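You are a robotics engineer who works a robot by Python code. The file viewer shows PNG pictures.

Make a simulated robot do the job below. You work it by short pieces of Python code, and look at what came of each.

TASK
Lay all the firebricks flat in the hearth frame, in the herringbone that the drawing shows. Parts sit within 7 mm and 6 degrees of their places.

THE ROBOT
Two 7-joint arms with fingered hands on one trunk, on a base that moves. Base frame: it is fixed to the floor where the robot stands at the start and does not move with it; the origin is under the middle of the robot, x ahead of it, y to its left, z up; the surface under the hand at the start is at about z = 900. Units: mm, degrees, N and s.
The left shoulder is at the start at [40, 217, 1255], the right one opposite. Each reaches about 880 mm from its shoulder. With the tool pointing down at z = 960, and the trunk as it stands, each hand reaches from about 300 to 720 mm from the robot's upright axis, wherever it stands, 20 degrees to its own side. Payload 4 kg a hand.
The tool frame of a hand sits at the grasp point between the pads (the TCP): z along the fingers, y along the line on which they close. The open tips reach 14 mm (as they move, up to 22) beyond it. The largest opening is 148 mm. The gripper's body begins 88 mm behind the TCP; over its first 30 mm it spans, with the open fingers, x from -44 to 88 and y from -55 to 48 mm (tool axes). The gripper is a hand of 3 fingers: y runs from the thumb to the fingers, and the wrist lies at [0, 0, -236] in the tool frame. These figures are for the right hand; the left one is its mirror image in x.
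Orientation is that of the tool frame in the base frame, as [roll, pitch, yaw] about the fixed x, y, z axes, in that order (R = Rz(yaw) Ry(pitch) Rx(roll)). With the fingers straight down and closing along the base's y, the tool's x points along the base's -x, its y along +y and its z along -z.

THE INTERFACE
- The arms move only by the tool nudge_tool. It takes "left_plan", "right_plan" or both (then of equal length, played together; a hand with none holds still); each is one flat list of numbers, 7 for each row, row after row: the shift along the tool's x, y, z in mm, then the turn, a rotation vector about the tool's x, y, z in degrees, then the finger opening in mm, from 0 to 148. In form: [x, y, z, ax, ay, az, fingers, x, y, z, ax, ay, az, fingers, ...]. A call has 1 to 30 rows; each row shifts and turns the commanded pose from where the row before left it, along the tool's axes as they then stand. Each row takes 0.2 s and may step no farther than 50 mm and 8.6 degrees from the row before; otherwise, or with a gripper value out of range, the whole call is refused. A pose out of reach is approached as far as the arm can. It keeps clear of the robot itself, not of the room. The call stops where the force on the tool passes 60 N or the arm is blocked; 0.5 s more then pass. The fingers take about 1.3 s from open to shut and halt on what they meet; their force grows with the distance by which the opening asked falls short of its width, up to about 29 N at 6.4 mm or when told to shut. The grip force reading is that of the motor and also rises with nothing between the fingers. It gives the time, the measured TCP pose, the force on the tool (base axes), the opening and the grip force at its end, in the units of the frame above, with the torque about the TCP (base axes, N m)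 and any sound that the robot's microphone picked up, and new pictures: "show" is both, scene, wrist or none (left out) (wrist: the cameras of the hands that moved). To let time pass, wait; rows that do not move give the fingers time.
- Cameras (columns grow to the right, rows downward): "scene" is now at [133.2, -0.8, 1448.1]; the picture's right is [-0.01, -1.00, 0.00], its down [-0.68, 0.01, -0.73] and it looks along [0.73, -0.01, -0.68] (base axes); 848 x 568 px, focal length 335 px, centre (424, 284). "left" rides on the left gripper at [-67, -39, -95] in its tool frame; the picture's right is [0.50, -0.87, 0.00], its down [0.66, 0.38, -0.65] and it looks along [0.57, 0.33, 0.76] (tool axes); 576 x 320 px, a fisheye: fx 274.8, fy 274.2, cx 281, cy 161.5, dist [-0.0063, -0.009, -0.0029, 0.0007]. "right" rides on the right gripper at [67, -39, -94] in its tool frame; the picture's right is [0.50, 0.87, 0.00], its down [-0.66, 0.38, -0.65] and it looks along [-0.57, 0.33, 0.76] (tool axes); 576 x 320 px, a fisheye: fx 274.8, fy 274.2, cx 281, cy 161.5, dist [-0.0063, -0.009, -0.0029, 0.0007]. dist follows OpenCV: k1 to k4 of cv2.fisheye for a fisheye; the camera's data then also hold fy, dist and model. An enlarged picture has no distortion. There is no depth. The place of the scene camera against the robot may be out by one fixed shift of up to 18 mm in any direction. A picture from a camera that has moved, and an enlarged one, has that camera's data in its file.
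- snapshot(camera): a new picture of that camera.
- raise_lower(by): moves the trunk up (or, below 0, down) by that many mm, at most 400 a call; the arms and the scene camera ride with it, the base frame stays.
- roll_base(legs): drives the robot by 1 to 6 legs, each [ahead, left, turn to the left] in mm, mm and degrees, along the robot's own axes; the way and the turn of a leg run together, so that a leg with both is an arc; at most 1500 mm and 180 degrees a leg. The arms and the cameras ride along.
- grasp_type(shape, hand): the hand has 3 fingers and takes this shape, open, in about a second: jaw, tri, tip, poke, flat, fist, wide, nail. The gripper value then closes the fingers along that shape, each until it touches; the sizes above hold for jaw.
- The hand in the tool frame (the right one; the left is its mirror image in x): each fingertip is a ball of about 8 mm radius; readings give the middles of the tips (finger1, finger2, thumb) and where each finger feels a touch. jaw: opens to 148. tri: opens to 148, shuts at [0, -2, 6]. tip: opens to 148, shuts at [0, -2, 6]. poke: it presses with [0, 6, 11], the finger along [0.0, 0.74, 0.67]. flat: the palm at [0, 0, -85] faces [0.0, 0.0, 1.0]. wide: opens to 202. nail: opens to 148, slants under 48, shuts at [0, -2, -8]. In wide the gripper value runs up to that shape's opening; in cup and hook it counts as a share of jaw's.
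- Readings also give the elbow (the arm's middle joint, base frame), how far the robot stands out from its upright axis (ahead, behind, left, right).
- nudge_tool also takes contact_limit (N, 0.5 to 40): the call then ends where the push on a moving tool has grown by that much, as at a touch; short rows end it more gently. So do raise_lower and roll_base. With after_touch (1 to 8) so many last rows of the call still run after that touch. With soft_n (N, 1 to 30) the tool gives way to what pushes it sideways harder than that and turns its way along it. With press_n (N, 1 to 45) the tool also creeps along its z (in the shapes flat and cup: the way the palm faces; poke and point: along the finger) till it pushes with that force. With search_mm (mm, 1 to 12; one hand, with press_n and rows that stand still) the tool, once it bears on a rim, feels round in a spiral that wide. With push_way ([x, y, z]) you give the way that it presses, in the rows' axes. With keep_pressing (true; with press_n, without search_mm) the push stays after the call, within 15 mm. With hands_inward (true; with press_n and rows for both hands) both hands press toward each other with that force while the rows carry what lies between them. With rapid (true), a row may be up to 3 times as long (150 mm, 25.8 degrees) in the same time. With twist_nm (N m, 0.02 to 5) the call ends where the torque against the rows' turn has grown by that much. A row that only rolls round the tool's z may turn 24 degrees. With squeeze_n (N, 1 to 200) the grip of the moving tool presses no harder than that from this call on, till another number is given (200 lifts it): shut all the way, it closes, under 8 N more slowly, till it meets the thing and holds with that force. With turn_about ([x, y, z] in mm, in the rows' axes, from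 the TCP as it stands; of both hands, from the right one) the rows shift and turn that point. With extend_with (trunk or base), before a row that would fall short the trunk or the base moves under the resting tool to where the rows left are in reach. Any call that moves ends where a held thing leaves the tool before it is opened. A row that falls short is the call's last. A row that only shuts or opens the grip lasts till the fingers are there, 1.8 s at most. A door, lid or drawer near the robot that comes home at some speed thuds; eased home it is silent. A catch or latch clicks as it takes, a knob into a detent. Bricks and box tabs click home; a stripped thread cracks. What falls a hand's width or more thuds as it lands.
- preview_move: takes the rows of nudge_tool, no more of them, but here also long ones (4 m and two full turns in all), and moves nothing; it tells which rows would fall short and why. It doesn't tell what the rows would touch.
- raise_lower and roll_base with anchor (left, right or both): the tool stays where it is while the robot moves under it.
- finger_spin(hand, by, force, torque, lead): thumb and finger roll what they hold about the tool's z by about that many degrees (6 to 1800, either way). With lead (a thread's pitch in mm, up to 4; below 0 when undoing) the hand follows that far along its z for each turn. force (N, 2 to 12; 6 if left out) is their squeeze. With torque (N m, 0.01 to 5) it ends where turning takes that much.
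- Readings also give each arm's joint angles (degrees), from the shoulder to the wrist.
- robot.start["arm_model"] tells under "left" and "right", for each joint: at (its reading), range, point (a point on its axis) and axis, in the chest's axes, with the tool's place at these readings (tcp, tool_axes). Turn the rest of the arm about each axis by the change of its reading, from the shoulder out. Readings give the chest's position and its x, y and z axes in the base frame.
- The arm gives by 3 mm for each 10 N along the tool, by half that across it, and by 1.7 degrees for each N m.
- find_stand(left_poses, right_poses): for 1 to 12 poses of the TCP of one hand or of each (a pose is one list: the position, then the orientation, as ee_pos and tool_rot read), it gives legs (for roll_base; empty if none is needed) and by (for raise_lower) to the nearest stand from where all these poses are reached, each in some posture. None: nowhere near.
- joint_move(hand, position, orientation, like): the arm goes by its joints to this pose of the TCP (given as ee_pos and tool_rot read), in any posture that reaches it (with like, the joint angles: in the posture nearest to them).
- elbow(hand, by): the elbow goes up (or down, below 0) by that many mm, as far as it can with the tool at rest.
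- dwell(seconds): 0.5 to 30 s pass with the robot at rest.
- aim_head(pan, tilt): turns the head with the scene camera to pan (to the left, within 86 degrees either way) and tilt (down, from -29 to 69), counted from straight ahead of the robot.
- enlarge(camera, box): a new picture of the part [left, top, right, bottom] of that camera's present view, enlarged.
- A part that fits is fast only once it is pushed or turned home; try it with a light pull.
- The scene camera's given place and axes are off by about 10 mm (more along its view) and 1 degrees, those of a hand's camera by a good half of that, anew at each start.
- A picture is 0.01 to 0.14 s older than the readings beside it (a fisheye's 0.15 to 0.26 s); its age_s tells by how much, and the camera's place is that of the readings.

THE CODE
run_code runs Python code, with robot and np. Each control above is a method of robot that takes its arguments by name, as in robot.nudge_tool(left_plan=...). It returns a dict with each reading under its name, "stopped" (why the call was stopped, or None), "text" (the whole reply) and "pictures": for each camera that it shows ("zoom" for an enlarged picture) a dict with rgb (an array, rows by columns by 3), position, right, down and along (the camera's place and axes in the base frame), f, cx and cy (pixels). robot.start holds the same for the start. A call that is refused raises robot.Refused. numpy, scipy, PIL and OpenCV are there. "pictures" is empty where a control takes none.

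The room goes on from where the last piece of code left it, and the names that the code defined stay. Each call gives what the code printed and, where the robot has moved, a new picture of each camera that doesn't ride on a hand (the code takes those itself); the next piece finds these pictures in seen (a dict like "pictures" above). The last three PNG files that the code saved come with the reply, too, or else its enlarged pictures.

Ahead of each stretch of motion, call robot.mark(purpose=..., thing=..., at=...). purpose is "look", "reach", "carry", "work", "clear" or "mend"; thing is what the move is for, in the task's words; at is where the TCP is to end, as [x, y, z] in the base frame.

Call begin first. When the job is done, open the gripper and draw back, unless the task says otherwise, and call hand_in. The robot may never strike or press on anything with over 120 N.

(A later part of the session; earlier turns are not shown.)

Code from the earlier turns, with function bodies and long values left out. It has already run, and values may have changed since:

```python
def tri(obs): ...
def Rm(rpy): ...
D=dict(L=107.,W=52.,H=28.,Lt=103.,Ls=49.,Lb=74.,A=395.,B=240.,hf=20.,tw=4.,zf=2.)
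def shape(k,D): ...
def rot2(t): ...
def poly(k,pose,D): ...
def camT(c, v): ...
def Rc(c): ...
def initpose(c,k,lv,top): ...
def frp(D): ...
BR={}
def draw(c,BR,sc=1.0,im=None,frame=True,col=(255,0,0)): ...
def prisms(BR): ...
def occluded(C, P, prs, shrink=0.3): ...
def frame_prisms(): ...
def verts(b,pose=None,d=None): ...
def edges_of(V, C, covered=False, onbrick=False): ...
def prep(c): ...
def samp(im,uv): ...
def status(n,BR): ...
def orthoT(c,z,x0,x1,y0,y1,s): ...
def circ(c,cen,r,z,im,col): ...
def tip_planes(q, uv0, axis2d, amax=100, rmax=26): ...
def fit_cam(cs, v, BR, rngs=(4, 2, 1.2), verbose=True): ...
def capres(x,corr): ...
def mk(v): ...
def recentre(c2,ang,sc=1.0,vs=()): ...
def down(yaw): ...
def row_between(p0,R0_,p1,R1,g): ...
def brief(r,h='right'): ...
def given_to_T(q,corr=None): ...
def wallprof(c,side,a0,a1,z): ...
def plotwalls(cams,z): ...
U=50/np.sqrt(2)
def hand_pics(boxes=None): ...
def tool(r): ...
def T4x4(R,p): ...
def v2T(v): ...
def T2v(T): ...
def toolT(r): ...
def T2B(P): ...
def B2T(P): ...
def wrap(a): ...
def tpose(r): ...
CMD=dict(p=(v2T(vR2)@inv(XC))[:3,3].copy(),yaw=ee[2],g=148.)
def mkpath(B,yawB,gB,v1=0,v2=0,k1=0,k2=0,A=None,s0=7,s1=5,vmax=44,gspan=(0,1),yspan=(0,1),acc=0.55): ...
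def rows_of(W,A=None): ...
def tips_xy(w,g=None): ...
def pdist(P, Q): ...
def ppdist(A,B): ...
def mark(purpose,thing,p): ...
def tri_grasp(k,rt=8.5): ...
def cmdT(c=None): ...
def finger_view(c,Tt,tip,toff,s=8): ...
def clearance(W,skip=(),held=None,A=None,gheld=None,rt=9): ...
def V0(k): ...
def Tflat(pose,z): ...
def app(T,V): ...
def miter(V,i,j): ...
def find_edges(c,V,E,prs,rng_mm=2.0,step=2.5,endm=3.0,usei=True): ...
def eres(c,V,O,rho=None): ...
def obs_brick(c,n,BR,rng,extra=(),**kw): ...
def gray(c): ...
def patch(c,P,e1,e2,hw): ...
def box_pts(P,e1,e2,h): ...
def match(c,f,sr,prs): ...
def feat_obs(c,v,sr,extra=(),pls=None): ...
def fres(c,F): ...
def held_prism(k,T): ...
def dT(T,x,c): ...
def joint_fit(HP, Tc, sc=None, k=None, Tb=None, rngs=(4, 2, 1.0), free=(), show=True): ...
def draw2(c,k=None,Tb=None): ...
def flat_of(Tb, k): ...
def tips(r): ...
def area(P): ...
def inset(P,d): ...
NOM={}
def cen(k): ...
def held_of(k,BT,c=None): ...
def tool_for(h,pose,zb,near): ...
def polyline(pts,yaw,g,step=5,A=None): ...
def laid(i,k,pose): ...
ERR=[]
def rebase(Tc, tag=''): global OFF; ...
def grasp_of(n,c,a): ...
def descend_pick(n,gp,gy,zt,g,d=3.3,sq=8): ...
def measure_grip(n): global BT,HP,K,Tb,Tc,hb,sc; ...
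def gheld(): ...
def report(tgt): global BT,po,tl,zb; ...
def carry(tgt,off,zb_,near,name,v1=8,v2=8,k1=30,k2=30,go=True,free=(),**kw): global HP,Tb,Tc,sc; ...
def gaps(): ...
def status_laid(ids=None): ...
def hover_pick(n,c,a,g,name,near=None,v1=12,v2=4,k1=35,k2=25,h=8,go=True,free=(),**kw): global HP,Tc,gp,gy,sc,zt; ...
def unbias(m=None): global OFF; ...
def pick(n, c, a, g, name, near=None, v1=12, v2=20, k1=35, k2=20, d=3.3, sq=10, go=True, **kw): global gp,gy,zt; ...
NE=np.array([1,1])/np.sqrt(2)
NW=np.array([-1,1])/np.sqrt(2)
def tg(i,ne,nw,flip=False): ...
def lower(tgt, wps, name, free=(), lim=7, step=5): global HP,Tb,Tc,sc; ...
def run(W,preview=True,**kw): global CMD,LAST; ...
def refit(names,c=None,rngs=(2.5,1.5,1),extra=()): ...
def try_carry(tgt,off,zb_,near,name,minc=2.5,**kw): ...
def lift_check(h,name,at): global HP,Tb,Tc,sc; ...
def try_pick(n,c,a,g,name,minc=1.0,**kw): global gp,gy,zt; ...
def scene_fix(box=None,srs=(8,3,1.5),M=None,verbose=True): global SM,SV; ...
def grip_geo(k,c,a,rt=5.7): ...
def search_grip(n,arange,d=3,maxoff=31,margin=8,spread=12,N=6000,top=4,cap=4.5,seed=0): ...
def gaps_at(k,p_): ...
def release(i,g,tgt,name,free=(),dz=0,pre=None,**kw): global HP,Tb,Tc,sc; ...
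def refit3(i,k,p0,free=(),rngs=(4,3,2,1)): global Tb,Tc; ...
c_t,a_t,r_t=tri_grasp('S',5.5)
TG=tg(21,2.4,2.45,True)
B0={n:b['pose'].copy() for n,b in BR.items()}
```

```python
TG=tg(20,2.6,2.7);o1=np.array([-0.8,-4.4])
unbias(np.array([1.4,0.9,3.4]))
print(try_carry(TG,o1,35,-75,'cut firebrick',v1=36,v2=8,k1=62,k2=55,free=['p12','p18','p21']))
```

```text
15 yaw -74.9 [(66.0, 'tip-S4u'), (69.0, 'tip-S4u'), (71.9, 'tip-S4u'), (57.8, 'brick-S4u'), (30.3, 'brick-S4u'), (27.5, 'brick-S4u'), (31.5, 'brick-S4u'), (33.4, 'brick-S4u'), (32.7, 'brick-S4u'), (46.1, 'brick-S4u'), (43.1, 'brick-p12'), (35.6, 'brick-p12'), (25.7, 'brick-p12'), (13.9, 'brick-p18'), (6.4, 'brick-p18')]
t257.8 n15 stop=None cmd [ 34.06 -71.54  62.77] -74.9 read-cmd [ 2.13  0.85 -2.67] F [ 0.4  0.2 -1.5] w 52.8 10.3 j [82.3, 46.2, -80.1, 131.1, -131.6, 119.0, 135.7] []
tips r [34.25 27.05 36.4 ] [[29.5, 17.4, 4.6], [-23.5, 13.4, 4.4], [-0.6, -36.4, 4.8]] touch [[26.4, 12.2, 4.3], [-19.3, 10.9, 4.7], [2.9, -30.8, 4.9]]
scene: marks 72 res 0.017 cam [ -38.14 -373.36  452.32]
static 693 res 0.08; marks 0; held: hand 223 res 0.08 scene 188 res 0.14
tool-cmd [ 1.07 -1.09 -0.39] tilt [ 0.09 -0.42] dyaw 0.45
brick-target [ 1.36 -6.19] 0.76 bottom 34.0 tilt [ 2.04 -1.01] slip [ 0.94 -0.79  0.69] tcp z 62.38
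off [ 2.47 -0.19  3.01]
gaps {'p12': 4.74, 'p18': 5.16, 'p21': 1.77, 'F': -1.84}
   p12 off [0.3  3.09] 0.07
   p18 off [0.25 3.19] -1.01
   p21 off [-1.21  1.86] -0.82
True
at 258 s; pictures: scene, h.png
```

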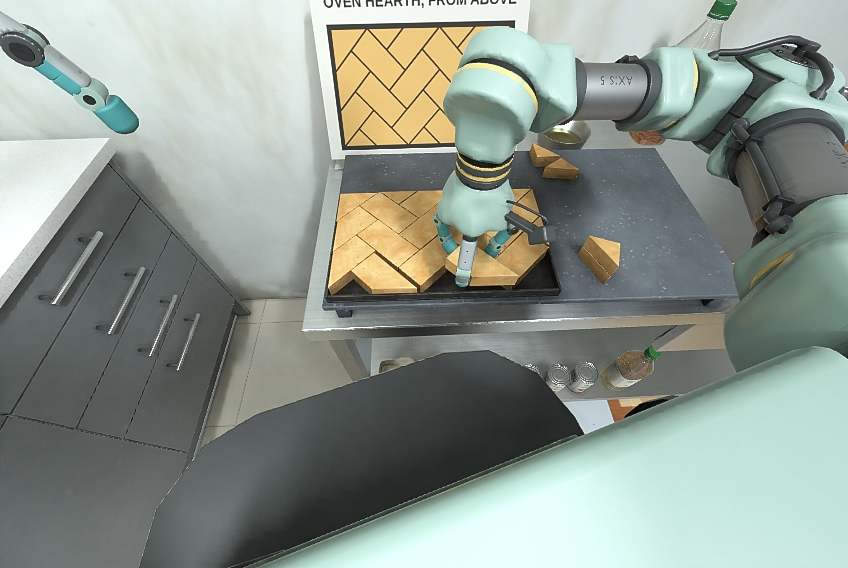

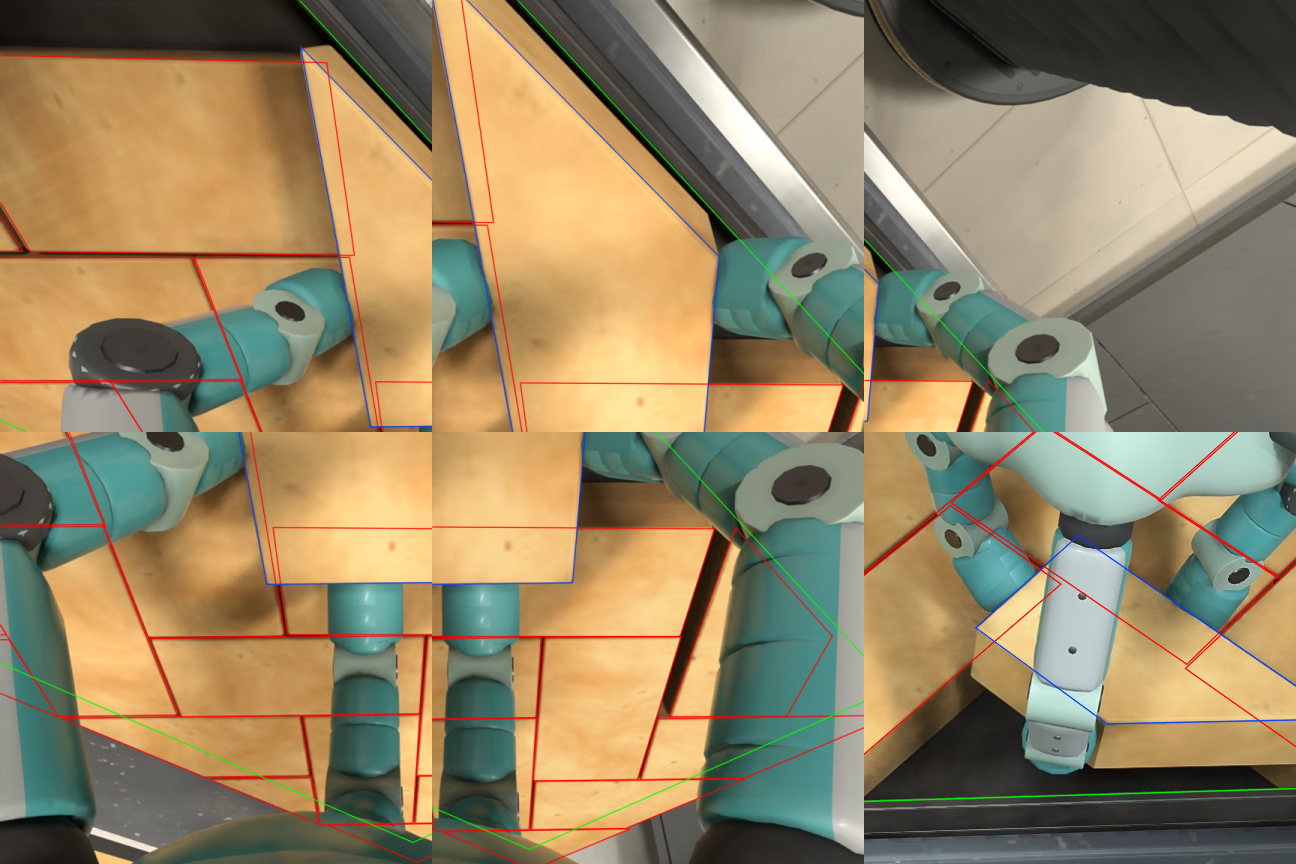

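```python
lower(TG,[([-0.8,-4.6],61),([-0.8,-4.2],55),([-0.4,-1.0],51),([-0.1,0.6],48)],'cut firebrick',free=['p12','p18','p21'],lim=8)
```

```text
t259.5 n6 stop=None cmd [ 33.78 -65.67  48.  ] -75.6 read-cmd [-0.    2.92 -2.  ] F [ 0.1 -0.9 -1.1] w 52.8 10.5 j [80.6, 45.9, -80.9, 129.4, -133.2, 117.6, 135.9] []
tips r [33.19 27.29 36.4 ] [[28.8, 16.5, 5.2], [-24.1, 12.8, 5.0], [-0.6, -36.4, 4.8]] touch [[26.4, 12.0, 5.4], [-19.3, 10.7, 4.7], [2.5, -30.8, 5.4]]
scene: marks 72 res 0.017 cam [ -38.04 -373.44  452.3 ]
static 553 res 0.08; marks 0; held: hand 216 res 0.06 scene 166 res 0.20
tool-cmd [-0.77 -0.94  1.43] tilt [ 0.23 -0.52] dyaw 0.11
brick-target [-0.69 -0.42] -0.05 bottom 20.83 tilt [ 2.82 -0.9 ] slip [ 0.03 -0.19  0.27] tcp z 49.43
off [ 1.7  -1.13  4.43]
gaps {'p12': 2.36, 'p18': 0.22, 'p21': -0.22, 'F': 4.03}
   p12 off [0.45 3.4 ] -0.14
   p18 off [0.05 3.33] -0.87
   p21 off [-1.37  1.81] -0.86
at 260 s; pictures: scene, h.png
```

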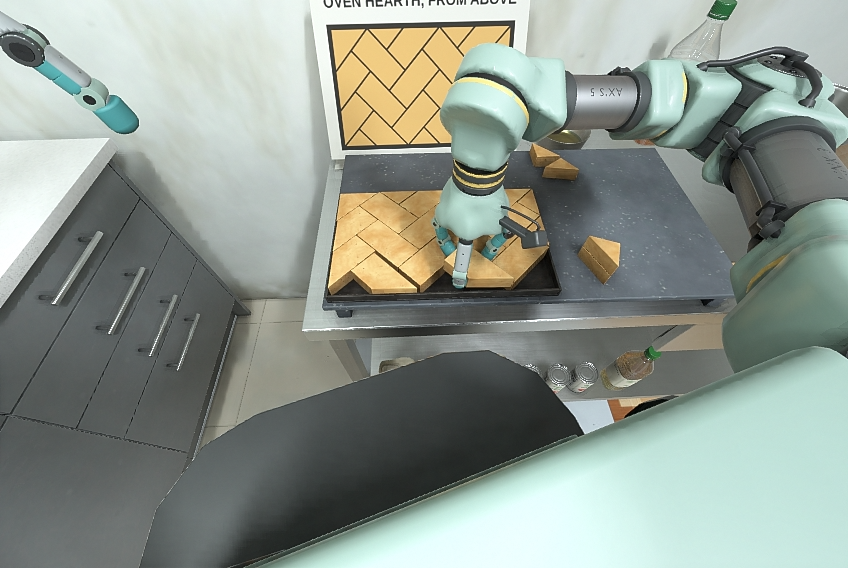

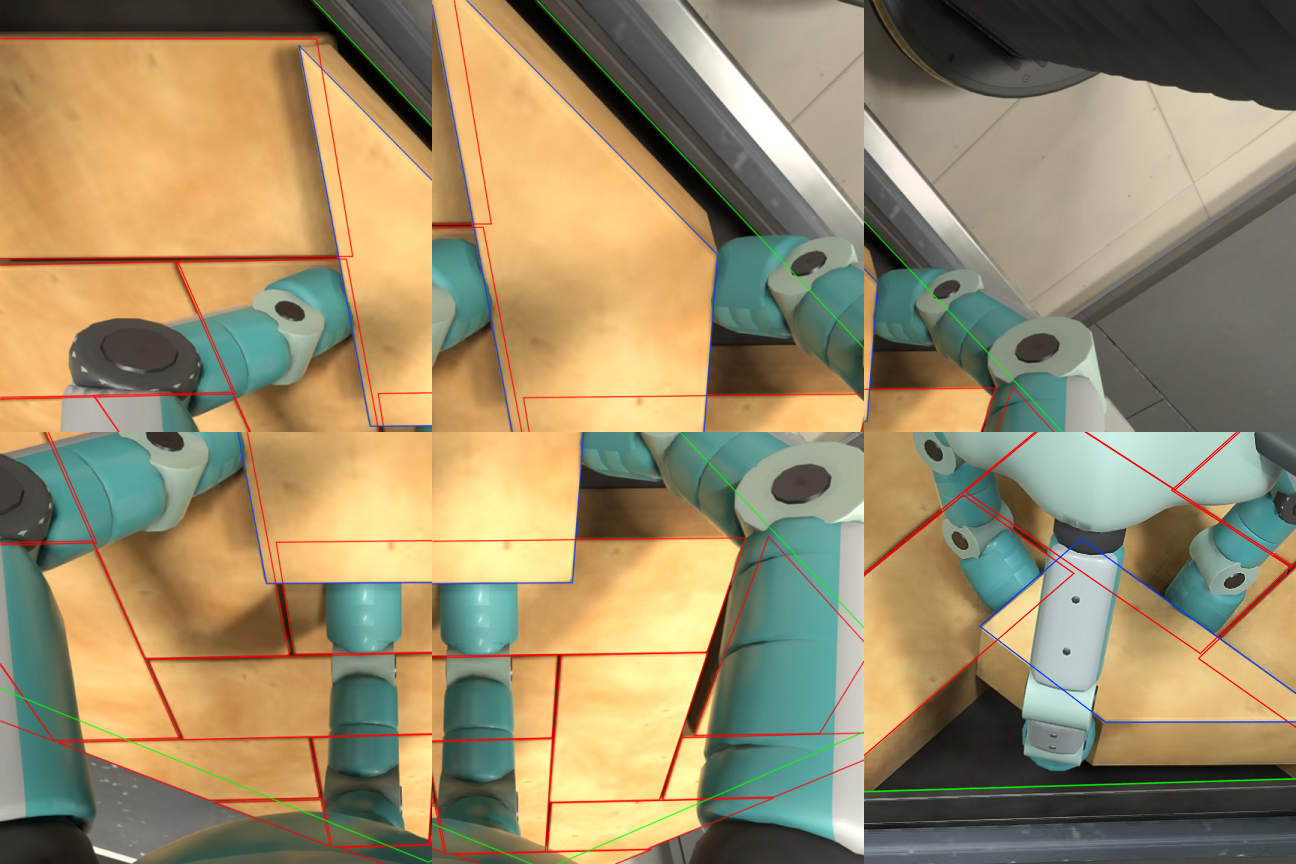

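```python
release(20,64,TG,'cut firebrick',free=['p12','p18','p21'],pre=np.array([0.3,0,-1.3]))
```

```text
t261.2 n4 stop=None cmd [ 33.31 -66.61  48.13] -75.6 read-cmd [-0.06  3.18 -2.43] F [-0.2 -0.2  0.6] w 60.6 0.1 j [80.4, 46.1, -81.0, 129.5, -133.3, 117.5, 135.8] []
tips r [39.46 31.95 38.3 ] [[34.3, 19.5, 6.3], [-27.6, 16.1, 5.2], [0.4, -38.3, 5.0]] touch None
scene: marks 72 res 0.018 cam [ -38.14 -373.55  452.35]
static 666 res 0.08; marks 0; held: hand 221 res 0.04 scene 138 res 0.07
tool-cmd [ 0.3   0.69 -1.36] tilt [ 0.15 -0.41] dyaw 0.07
fell 15.3 shift [-1.77 -1.32] -0.39 z 4.26 tilt [0.17 0.44]
off [ 2.   -0.44  3.07]
   p12 off [0.19 3.04] -0.32
   p18 off [-0.13  3.45] -0.74
   p21 off [-1.23  2.02] -0.9
   p20 off [-2.23  2.01] -0.45
at 261 s; pictures: scene, h.png
```

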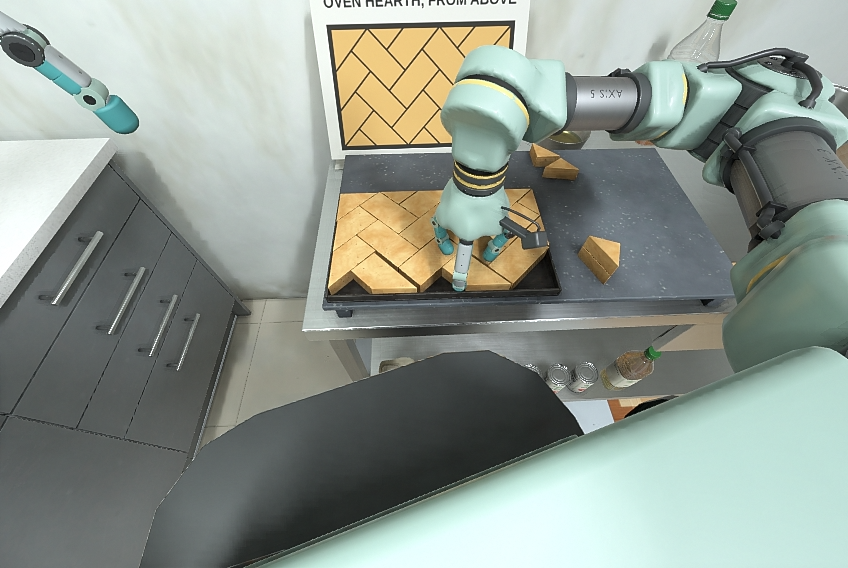

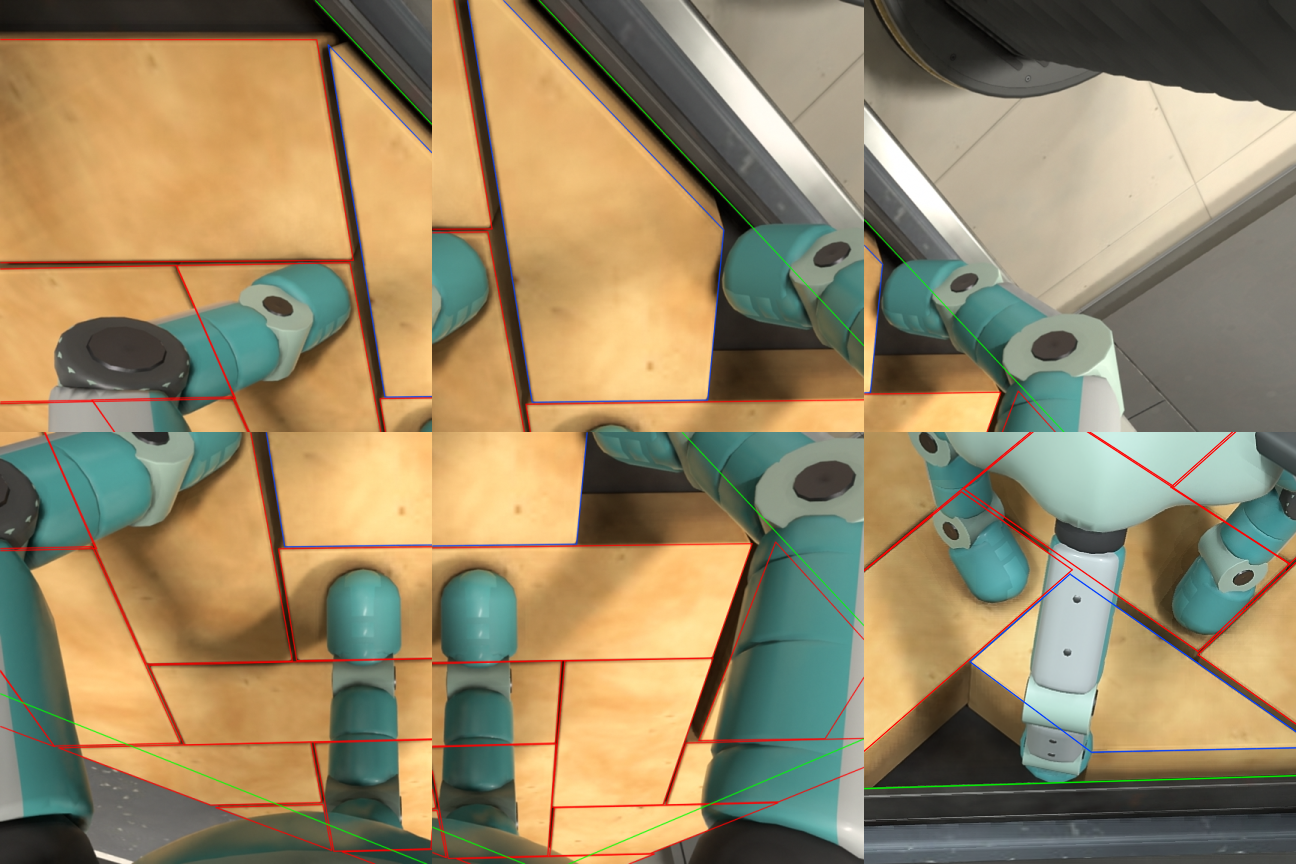

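```python
OFFM=np.array([1.2,1.0,3.0])
print(try_pick('S4u',c_t,-75,43,'triangle firebrick',near=-7,k1=40,k2=25,v1=12,v2=26,d=2.2,sq=7))
```

```text
15 yaw -7.1 [(5.6, 'tip-p12'), (16.6, 'tip-p12'), (28.7, 'tip-p12'), (37.3, 'tip-p20'), (42.8, 'tip-p12'), (46.2, 'tip-p12'), (48.4, 'tip-p21'), (49.8, 'tip-p21'), (42.6, 'tip-S4u'), (31.3, 'tip-S4u'), (25.8, 'tip-S4u'), (21.9, 'tip-S4u'), (11.2, 'tip-S4u'), (6.2, 'tip-S4u'), (5.8, 'tip-S4u')] at grip: others [(18.3, 'tip-S4l')] own [14.8 15.2 14.8]
t264.7 n15 stop=None cmd [258.5  -54.92  54.18] -7.1 read-cmd [ 1.59  1.67 -1.48] F [-0.6 -0.5 -0.8] w 42.6 0.0 j [89.9, 85.0, -91.6, 129.2, -125.4, 107.8, 33.6] []
t266.9 n1 stop=None cmd [258.5  -54.92  54.18] -7.1 read-cmd [ 1.56  1.45 -1.68] F [0.5 0.4 0.2] w 23.0 5.0 j [89.9, 85.0, -91.6, 129.3, -125.4, 107.8, 33.7] []
tips r [20.67 20.55 19.82] [[18.3, 9.6, 6.2], [-17.9, 10.1, 6.9], [0.9, -19.8, 4.7]] touch [[12.2, 8.7, 6.5], [-11.3, 7.3, 7.5], [-1.4, -14.0, 5.2]]
scene: marks 71 res 0.013 cam [ -36.79 -374.13  452.52]
static 241 res 0.11; marks 13 res 0.36; held: hand 188 res 0.03 scene 77 res 0.04
tool-cmd [0.92 0.35 0.52] tilt [ 0.35 -0.2 ] dyaw 0.55
brick moved [-0.03 -1.35] 1.04 z 1.05 tilt [-0.73 -0.07] depth 2.73
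off [2.12 1.35 3.52]
True
at 267 s; pictures: scene, h.png
```

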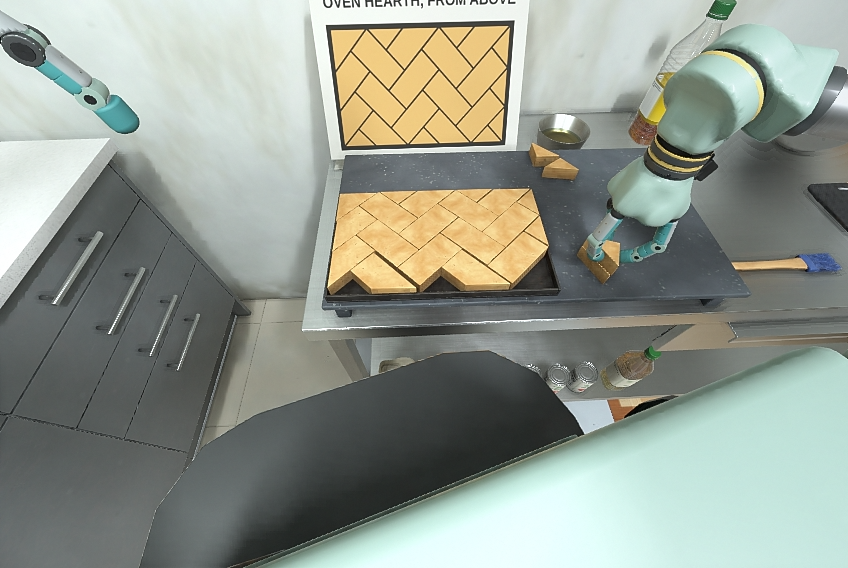

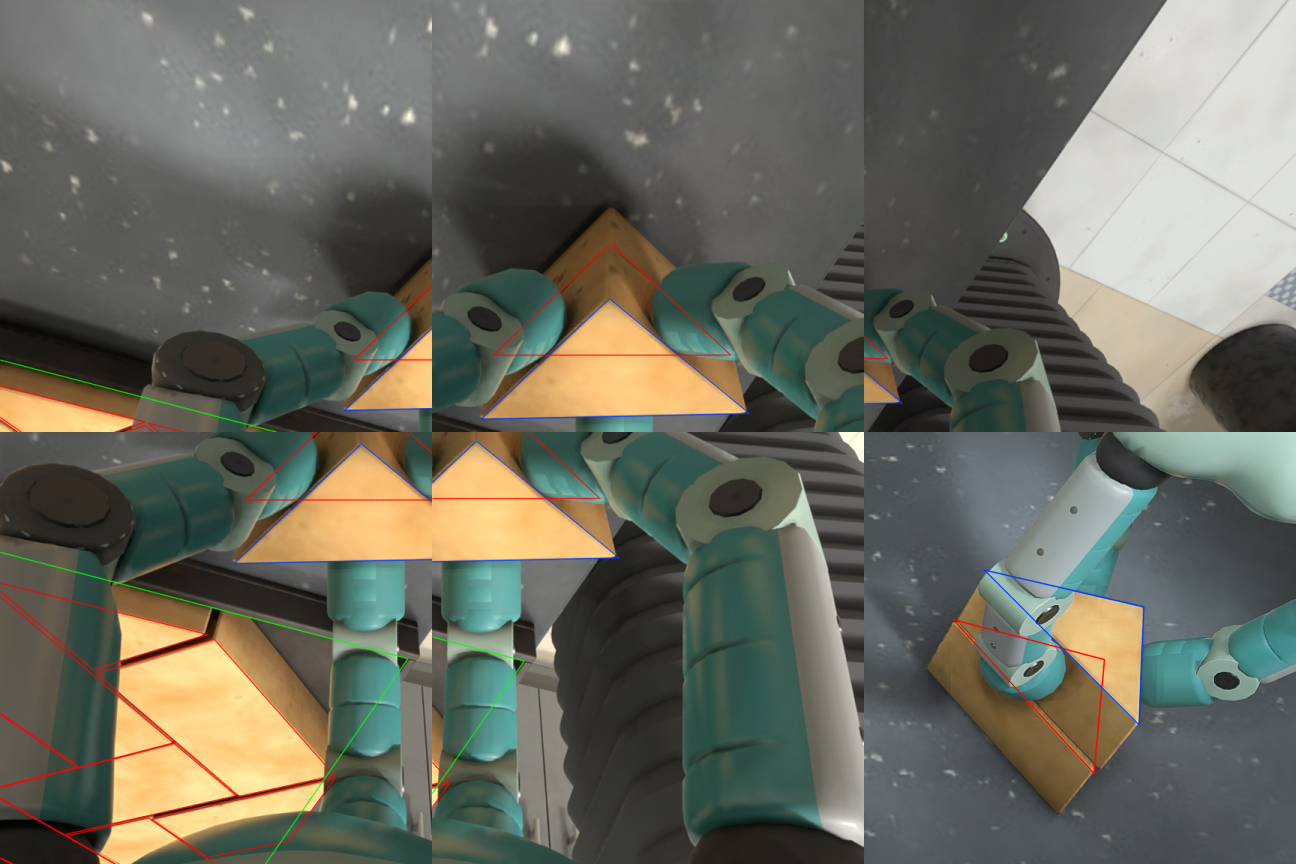

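```python
from scipy.optimize import minimize
refit(['p18','p20','p21','p16','p15']);status_laid([18,20,21,16,15])
def allgaps(k,p_):
    Q=poly(k,p_,D);out=[float(ppdist(Q,poly(b['k'],b['pose'],D))) for n,b in BR.items() if b.get('laid') and np.linalg.norm(b['pose'][:2]-p_[:2])<160]
    return np.array(out+[Q[:,0].min()+5*U,5*U-Q[:,0].max(),Q[:,1].min()+3*U,3*U-Q[:,1].max()])
def best_fit(k,i):
    s=minimize(lambda x:-allgaps(k,NOM[i]+x*[1,1,0.02]).min(),np.zeros(3),method='Nelder-Mead',options=dict(xatol=0.02,fatol=0.005,initial_simplex=np.r_[np.zeros((1,3)),np.eye(3)]))
    p_=NOM[i]+s.x*[1,1,0.02];print(i,'best off',s.x[:2],'deg',round(np.degrees(s.x[2]*0.02),2),gaps_at(k,p_));return p_
T19=best_fit('S',19);T17=best_fit('S',17)
```

```text
p18 143 res 0.04 moved [-0.04  0.11] 0.29
p20 168 res 0.05 moved [0.03 0.34] -0.07
p21 243 res 0.05 moved [0.02 0.01] 0.01
p16 171 res 0.04 moved [-0.33  0.38] 0.05
p15 156 res 0.07 moved [-0.41  0.43] 0.11
   p15 off [0.96 3.93] 0.28
   p18 off [-0.17  3.56] -0.44
   p16 off [-2.95  0.71] -1.01
   p21 off [-1.21  2.03] -0.89
   p20 off [-2.2   2.35] -0.52
19 best off [-1.61  1.48] deg -0.44 {'p18': 1.95, 'p16': 5.49, 'p20': 1.93, 'F': 1.93}
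17 best off [-0.8   0.18] deg -0.54 {'p15': 2.17, 'p16': 0.58, 'L': 0.58, 'F': 0.58}
at 267 s; pictures: none, as the robot has not moved
```

```python
TG=T19.copy()
unbias(np.array([1.8,0.6,3.6]))
print(try_carry(TG,np.array([0,-1.5]),35,60,'triangle firebrick',v1=10,v2=8,k1=18,k2=20,free=['p18','p20']))
```

```text
13 yaw 59.1 [(4.7, 'brick-S4l'), (14.2, 'brick-S4l'), (20.1, 'brick-S4l'), (20.7, 'brick-p21'), (22.1, 'brick-p21'), (23.6, 'brick-p21'), (24.6, 'brick-p21'), (25.1, 'brick-p20'), (24.7, 'brick-p20'), (23.1, 'brick-p20'), (20.2, 'brick-p20'), (14.3, 'brick-p18'), (6.4, 'brick-p20')]
t270.7 n13 stop=None cmd [ -2.76 -89.41  63.44] 59.1 read-cmd [ 2.08  2.81 -1.54] F [ 0.4 -0.1 -0.1] w 23.7 7.0 j [93.1, 39.6, -93.4, 130.8, -122.2, 105.2, 15.6] []
tips r [20.24 20.42 19.82] [[17.3, 10.5, 4.5], [-17.8, 10.0, 6.4], [0.9, -19.8, 4.7]] touch [[12.7, 8.4, 4.7], [-13.1, 6.8, 6.5], [-1.5, -14.2, 6.4]]
scene: marks 65 res 0.019 cam [ -38.49 -373.53  450.41]
static 389 res 0.06; marks 0; held: hand 200 res 0.04 scene 83 res 0.13
tool-cmd [-1.46  0.34 -1.5 ] tilt [-0.67 -0.19] dyaw 0.14
brick-target [-2.3   0.07] -1.25 bottom 35.47 tilt [-1.26 -1.08] slip [ 0.74 -1.24 -1.96] tcp z 61.94
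off [0.34 0.94 2.1 ]
gaps {'p18': -0.02, 'p16': 3.81, 'p20': 3.31, 'F': 1.27}
   p18 off [0.01 3.46] -1.04
   p20 off [-2.37  2.48] -0.65
True
at 271 s; pictures: scene, h.png
```

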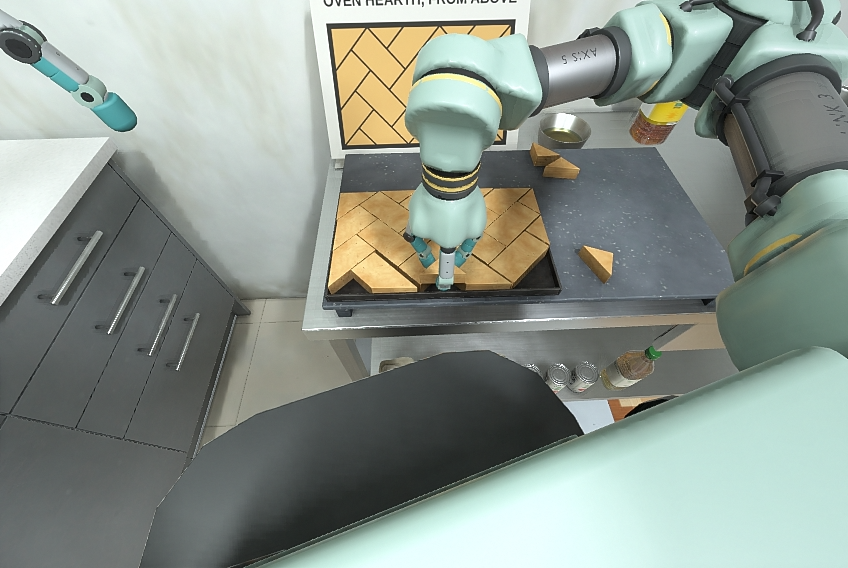

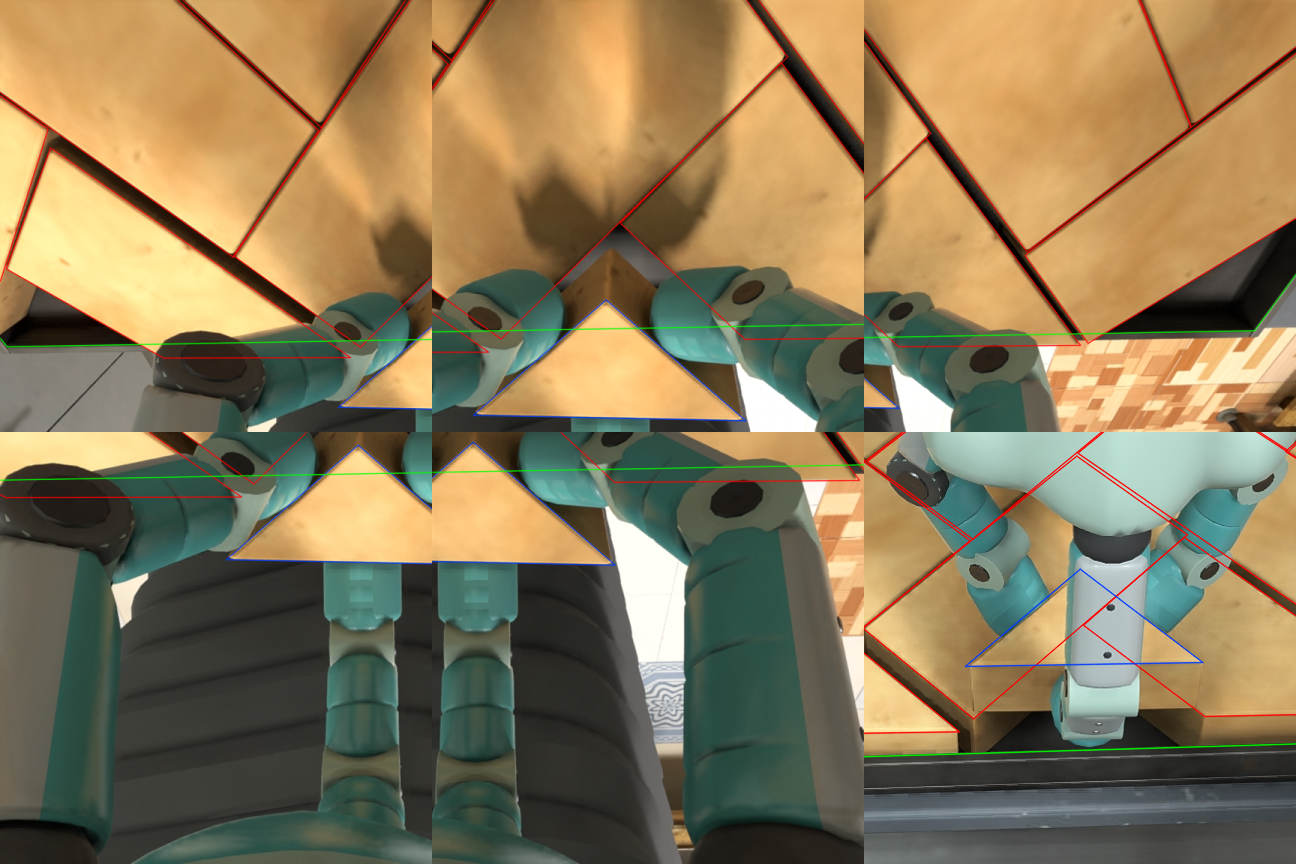

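```python
lower(TG,[([0,-1.6],60.5),([0,-1.5],53),([0,0.7],48)],'triangle firebrick',free=['p18','p20'],lim=5)
```

```text
t272.4 n5 stop=None cmd [ -2.   -88.43  48.  ] 60.3 read-cmd [ 1.83  1.89 -0.9 ] F [-0.8 -0.1 -0.2] w 23.7 7.6 j [91.9, 39.5, -94.8, 130.8, -124.0, 104.4, 15.1] []
tips r [20.48 19.86 19.82] [[17.7, 10.3, 5.2], [-16.8, 10.6, 6.5], [0.9, -19.8, 4.7]] touch [[11.8, 8.8, 6.3], [-13.6, 7.0, 5.5], [-0.2, -14.0, 6.8]]
scene: marks 69 res 0.018 cam [ -38.38 -373.51  450.39]
static 335 res 0.05; marks 0; held: hand 171 res 0.04 scene 92 res 0.08
tool-cmd [0.37 0.17 0.55] tilt [-0.33  0.09] dyaw 0.04
brick-target [0.56 1.04] 0.37 bottom 22.12 tilt [-0.89 -2.05] slip [ 0.14  0.04 -0.06] tcp z 48.55
off [0.71 1.11 2.65]
gaps {'p18': 0.97, 'p20': 0.49, 'F': 3.19}
   p18 off [0.23 3.19] -0.77
   p20 off [-2.43  2.43] -0.6
at 272 s; pictures: scene, h.png
```

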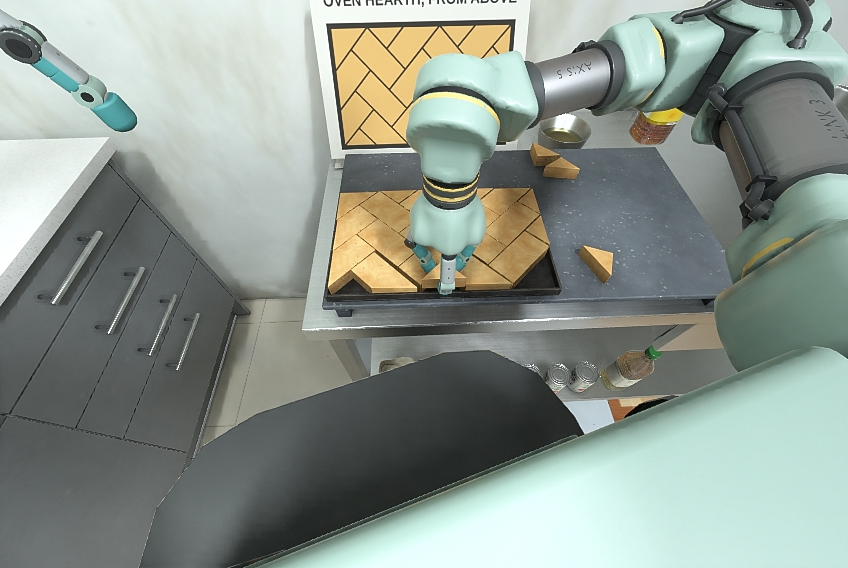

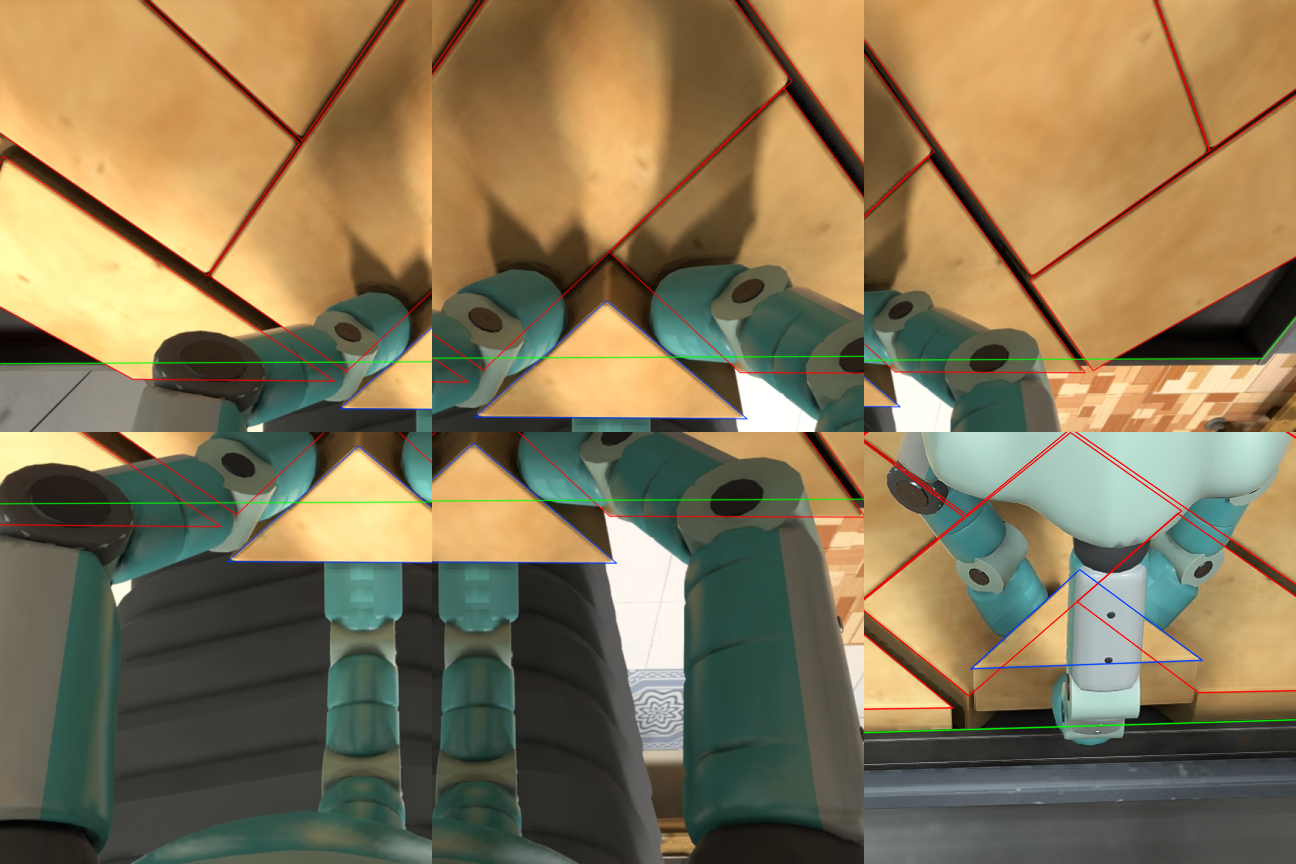

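```python
release(19,35,TG,'triangle firebrick',free=['p18','p20'],pre=np.array([-0.2,0,-1.2]))
```

```text
t273.9 n4 stop=None cmd [ -1.82 -88.26  47.35] 60.3 read-cmd [ 1.99  0.26 -1.25] F [-0.4 -0.5 -0.7] w 34.3 0.1 j [91.8, 39.5, -94.9, 130.8, -124.2, 104.3, 15.1] []
tips r [25.08 25.5  25.  ] [[21.8, 12.4, 6.3], [-21.7, 13.4, 6.1], [0.2, -25.0, 5.6]] touch None
scene: marks 69 res 0.017 cam [ -38.4  -373.59  450.43]
static 348 res 0.06; marks 0; held: hand 127 res 0.04 scene 70 res 0.08
tool-cmd [-0.   0.4 -0.1] tilt [-0.31 -0.04] dyaw 0.03
fell 16.7 shift [-0.89 -0.35] -0.13 z 4.21 tilt [ 0.29 -1.47]
off [0.71 1.51 2.55]
   p18 off [0.13 3.38] -0.89
   p20 off [-2.38  2.47] -0.61
   p19 off [-2.32  2.18] -0.21
at 274 s; pictures: scene, h.png
```

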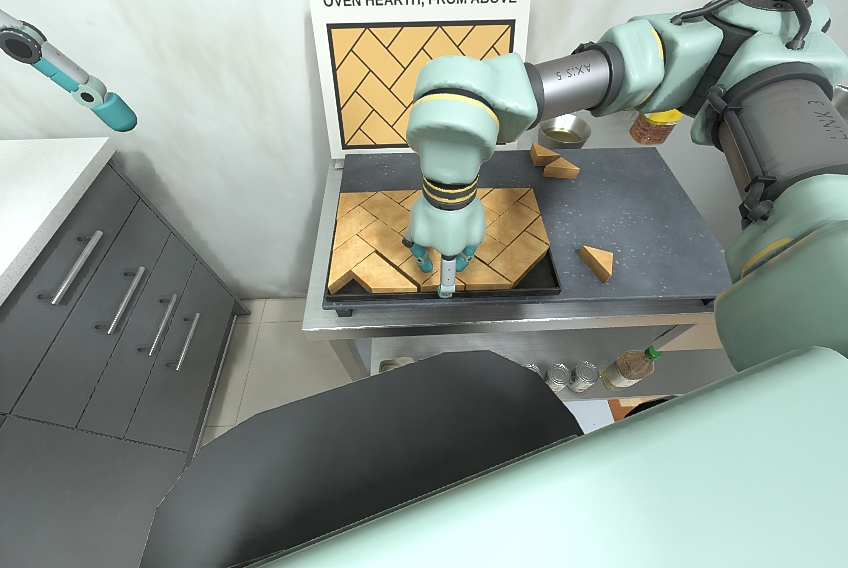

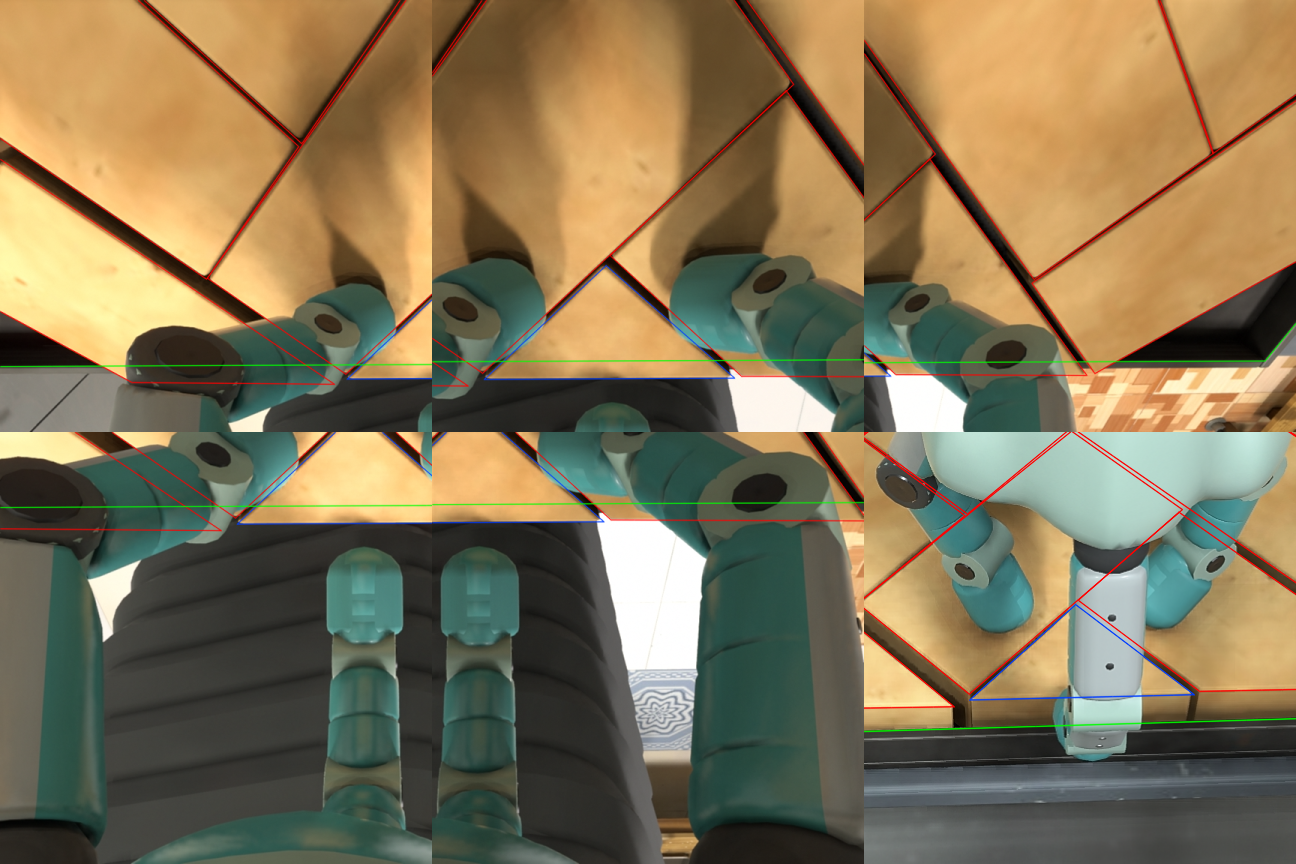

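```python
refit(['S2l','S3l','S4l'])
for n in['S2l','S3l']: print(n,poly('S',BR[n]['pose'],D).round(1).tolist(),BR[n]['z'])
g1=search_grip('S2l',(-20,110),margin=7,maxoff=33)
g2=search_grip('S3l',(-20,110),margin=7,maxoff=33)
```

```text
S2l 145 res 0.09 moved [-0.04  0.03] -0.03
S3l 158 res 0.11 moved [ 0.01 -0.01] -0.09
S4l 158 res 0.09 moved [-0.22  0.01] 0.58
S2l [[208.4, 202.6], [256.0, 202.7], [208.2, 250.2]] 0.0
S3l [[255.6, 198.2], [216.7, 170.8], [283.0, 159.2]] -0.45
S2l own 3.7 other 3.3 w 48 c [ 8.9 19. ] a 27.4 r [24.8 17.4 20.5] off [ 3. 33. 18.] margin [ 8. 21. 32.]
S2l own 2.7 other 2.8 w 42 c [ 9.4 17.3] a 30.6 r [23.  17.3 21.2] off [ 1. 29. 14.] margin [10. 23. 33.]
S2l own 2.7 other 3.0 w 44 c [10.3 18. ] a 28.5 r [23.8 18.8 20.1] off [ 2. 32. 17.] margin [10. 21. 33.]
S2l own 2.7 other 3.2 w 45 c [ 9.7 18.6] a 28.7 r [24.3 18.  20.2] off [ 1. 31. 16.] margin [ 9. 21. 32.]
S3l own 4.7 other 4.8 w 53 c [20.7 14.7] a 62.8 r [24.2 26.4 15.1] off [33.  3. 18.] margin [15. 14. 33.]
S3l own 4.7 other 4.8 w 53 c [20.8 14.9] a 62.6 r [24.4 26.5 14.8] off [33.  3. 18.] margin [15. 14. 33.]
S3l own 4.3 other 4.6 w 52 c [19.3 15.5] a 62.5 r [25.1 25.  15.5] off [32.  2. 17.] margin [16. 14. 32.]
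S3l own 4.3 other 4.3 w 53 c [18.8 16.1] a 62.1 r [25.7 24.5 15.4] off [32.  2. 17.] margin [16. 15. 32.]
at 274 s; pictures: none, as the robot has not moved
```

```python
print(grip_geo('S',np.array([12.3,15.2]),152))
OFFM=np.array([1.2,1.2,1.2])
pick('S2l',[12.3,15.2],152,36,'triangle firebrick',near=62,k1=30,k2=30,v1=12,v2=26,d=2.0,sq=7,go=False)
print([(e['tag'],e['p'].round(0).tolist(),round(e['yaw']),e['off'].round(1).tolist()) for e in ERR if e['p'][1]>140])
```

```text
[[ 1.   20.44 13.   31.69]
 [ 0.   20.91  2.   12.94]
 [ 2.   20.39 28.   23.57]]
16 yaw 62.2 [(4.9, 'tip-p18'), (14.8, 'tip-p18'), (23.2, 'tip-p18'), (27.7, 'tip-p18'), (30.9, 'tip-p12'), (33.2, 'tip-p12'), (34.4, 'tip-p13'), (34.3, 'tip-p7'), (32.7, 'tip-p7'), (32.0, 'tip-p7'), (32.5, 'tip-S2l'), (26.7, 'tip-S2l'), (20.8, 'tip-S2l'), (8.8, 'tip-S2l'), (2.2, 'tip-S2l'), (1.7, 'tip-S2l')] at grip: others [(2.2, 'tip-S3l')] own [11.1 10.8 10.7]
[('hoverpick', [-121.0, 221.0, 75.0], -68, [1.0, 0.5, 0.2]), ('pick', [-123.0, 218.0, 52.0], -68, [0.4, -0.7, -0.6]), ('hoverpick', [138.0, 173.0, 74.0], -9, [0.2, 2.6, -1.2]), ('pick', [136.0, 170.0, 54.0], -9, [-1.2, 0.8, 0.4]), ('pick', [136.0, 170.0, 54.0], -9, [-1.1, 1.0, 0.3]), ('lift', [136.0, 170.0, 65.0], -9, [-1.6, 1.0, -1.0]), ('pick', [46.0, 156.0, 53.0], 30, [1.3, 1.7, -0.2]), ('pick', [-123.0, 220.0, 30.0], -67, [0.8, 0.4, 1.7]), ('pick', [121.0, 185.0, 28.0], -39, [0.5, 0.7, 1.4]), ('pick', [439.0, 178.0, 53.0], -52, [0.6, 0.5, 1.4]), ('pick', [-117.0, 154.0, 29.0], 114, [0.4, 1.8, 2.4]), ('lift', [-117.0, 154.0, 42.0], 114, [0.3, 2.0, 1.7]), ('pick', [327.0, 180.0, 54.0], 43, [0.8, 3.6, 2.0]), ('pick', [327.0, 180.0, 54.0], 43, [0.6, 3.4, 1.8]), ('pick', [251.0, 177.0, 52.0], -55, [1.3, 1.0, 0.3]), ('pick', [325.0, 176.0, 29.0], 43, [-0.7,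 1.6, 0.8]), ('pick', [438.0, 183.0, 28.0], -52, [1.2, 1.6, 1.0]), ('pick', [19.0, 225.0, 27.0], -6, [1.6, 2.2, 0.7]), ('pick', [223.0, 217.0, 55.0], -45, [1.6, 1.4, 1.4]), ('hoverpick', [8.0, 155.0, 49.0], -30, [1.0, -0.1, 3.6]), ('lowpick', [9.0, 159.0, 30.0], -30, [1.6, -0.5, 4.8]), ('pick', [8.0, 158.0, 27.0], -30, [0.7, 1.6, 2.9])]
at 274 s; pictures: none, as the robot has not moved
```

```python
unbias(np.array([1.0,1.4,1.4]))
hover_pick('S2l',[12.3,15.2],152,36,'triangle firebrick',near=62,v1=12,v2=6,k1=25,k2=22,h=5,free=['S2l','S3l'])
gp,gy,zt=grasp_of('S2l',np.array([12.3,15.2]),152);print(gp,gy,zt,CMD)
```

```text
14 yaw 62.2 [(5.3, 'tip-p18'), (15.3, 'tip-p18'), (22.5, 'tip-p18'), (25.9, 'tip-p12'), (28.1, 'tip-p12'), (29.2, 'tip-p12'), (29.0, 'tip-p7'), (27.8, 'tip-p7'), (26.4, 'tip-p7'), (30.0, 'tip-p7'), (24.2, 'tip-S2l'), (20.6, 'tip-S2l'), (17.4, 'tip-S2l'), (10.6, 'tip-S2l')] at grip: others [(1.6, 'tip-S3l')] own [11.1 10.8 10.7]
t278.1 n14 stop=None cmd [220.6  217.82  47.69] 62.2 read-cmd [-0.05  1.82 -1.19] F [-0.7  0.3 -0.2] w 34.3 0.1 j [95.4, 46.0, -104.7, 55.3, -111.7, 100.0, -67.7] []
scene: marks 78 res 0.015 cam [ -37.53 -372.65  450.4 ]
static 413 res 0.09; marks 6 res 0.33
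tool-cmd [0.39 0.79 0.16] tilt [-0.35 -0.15] dyaw 0.06
off [1.39 2.19 1.56]
[220.88 218.74] 62.15117633911814 25.188597754346464 {'p': array([220.98, 218.61,  47.84]), 'yaw': 62.209110434051524, 'g': 36.0}
at 278 s; pictures: scene, h.png
```

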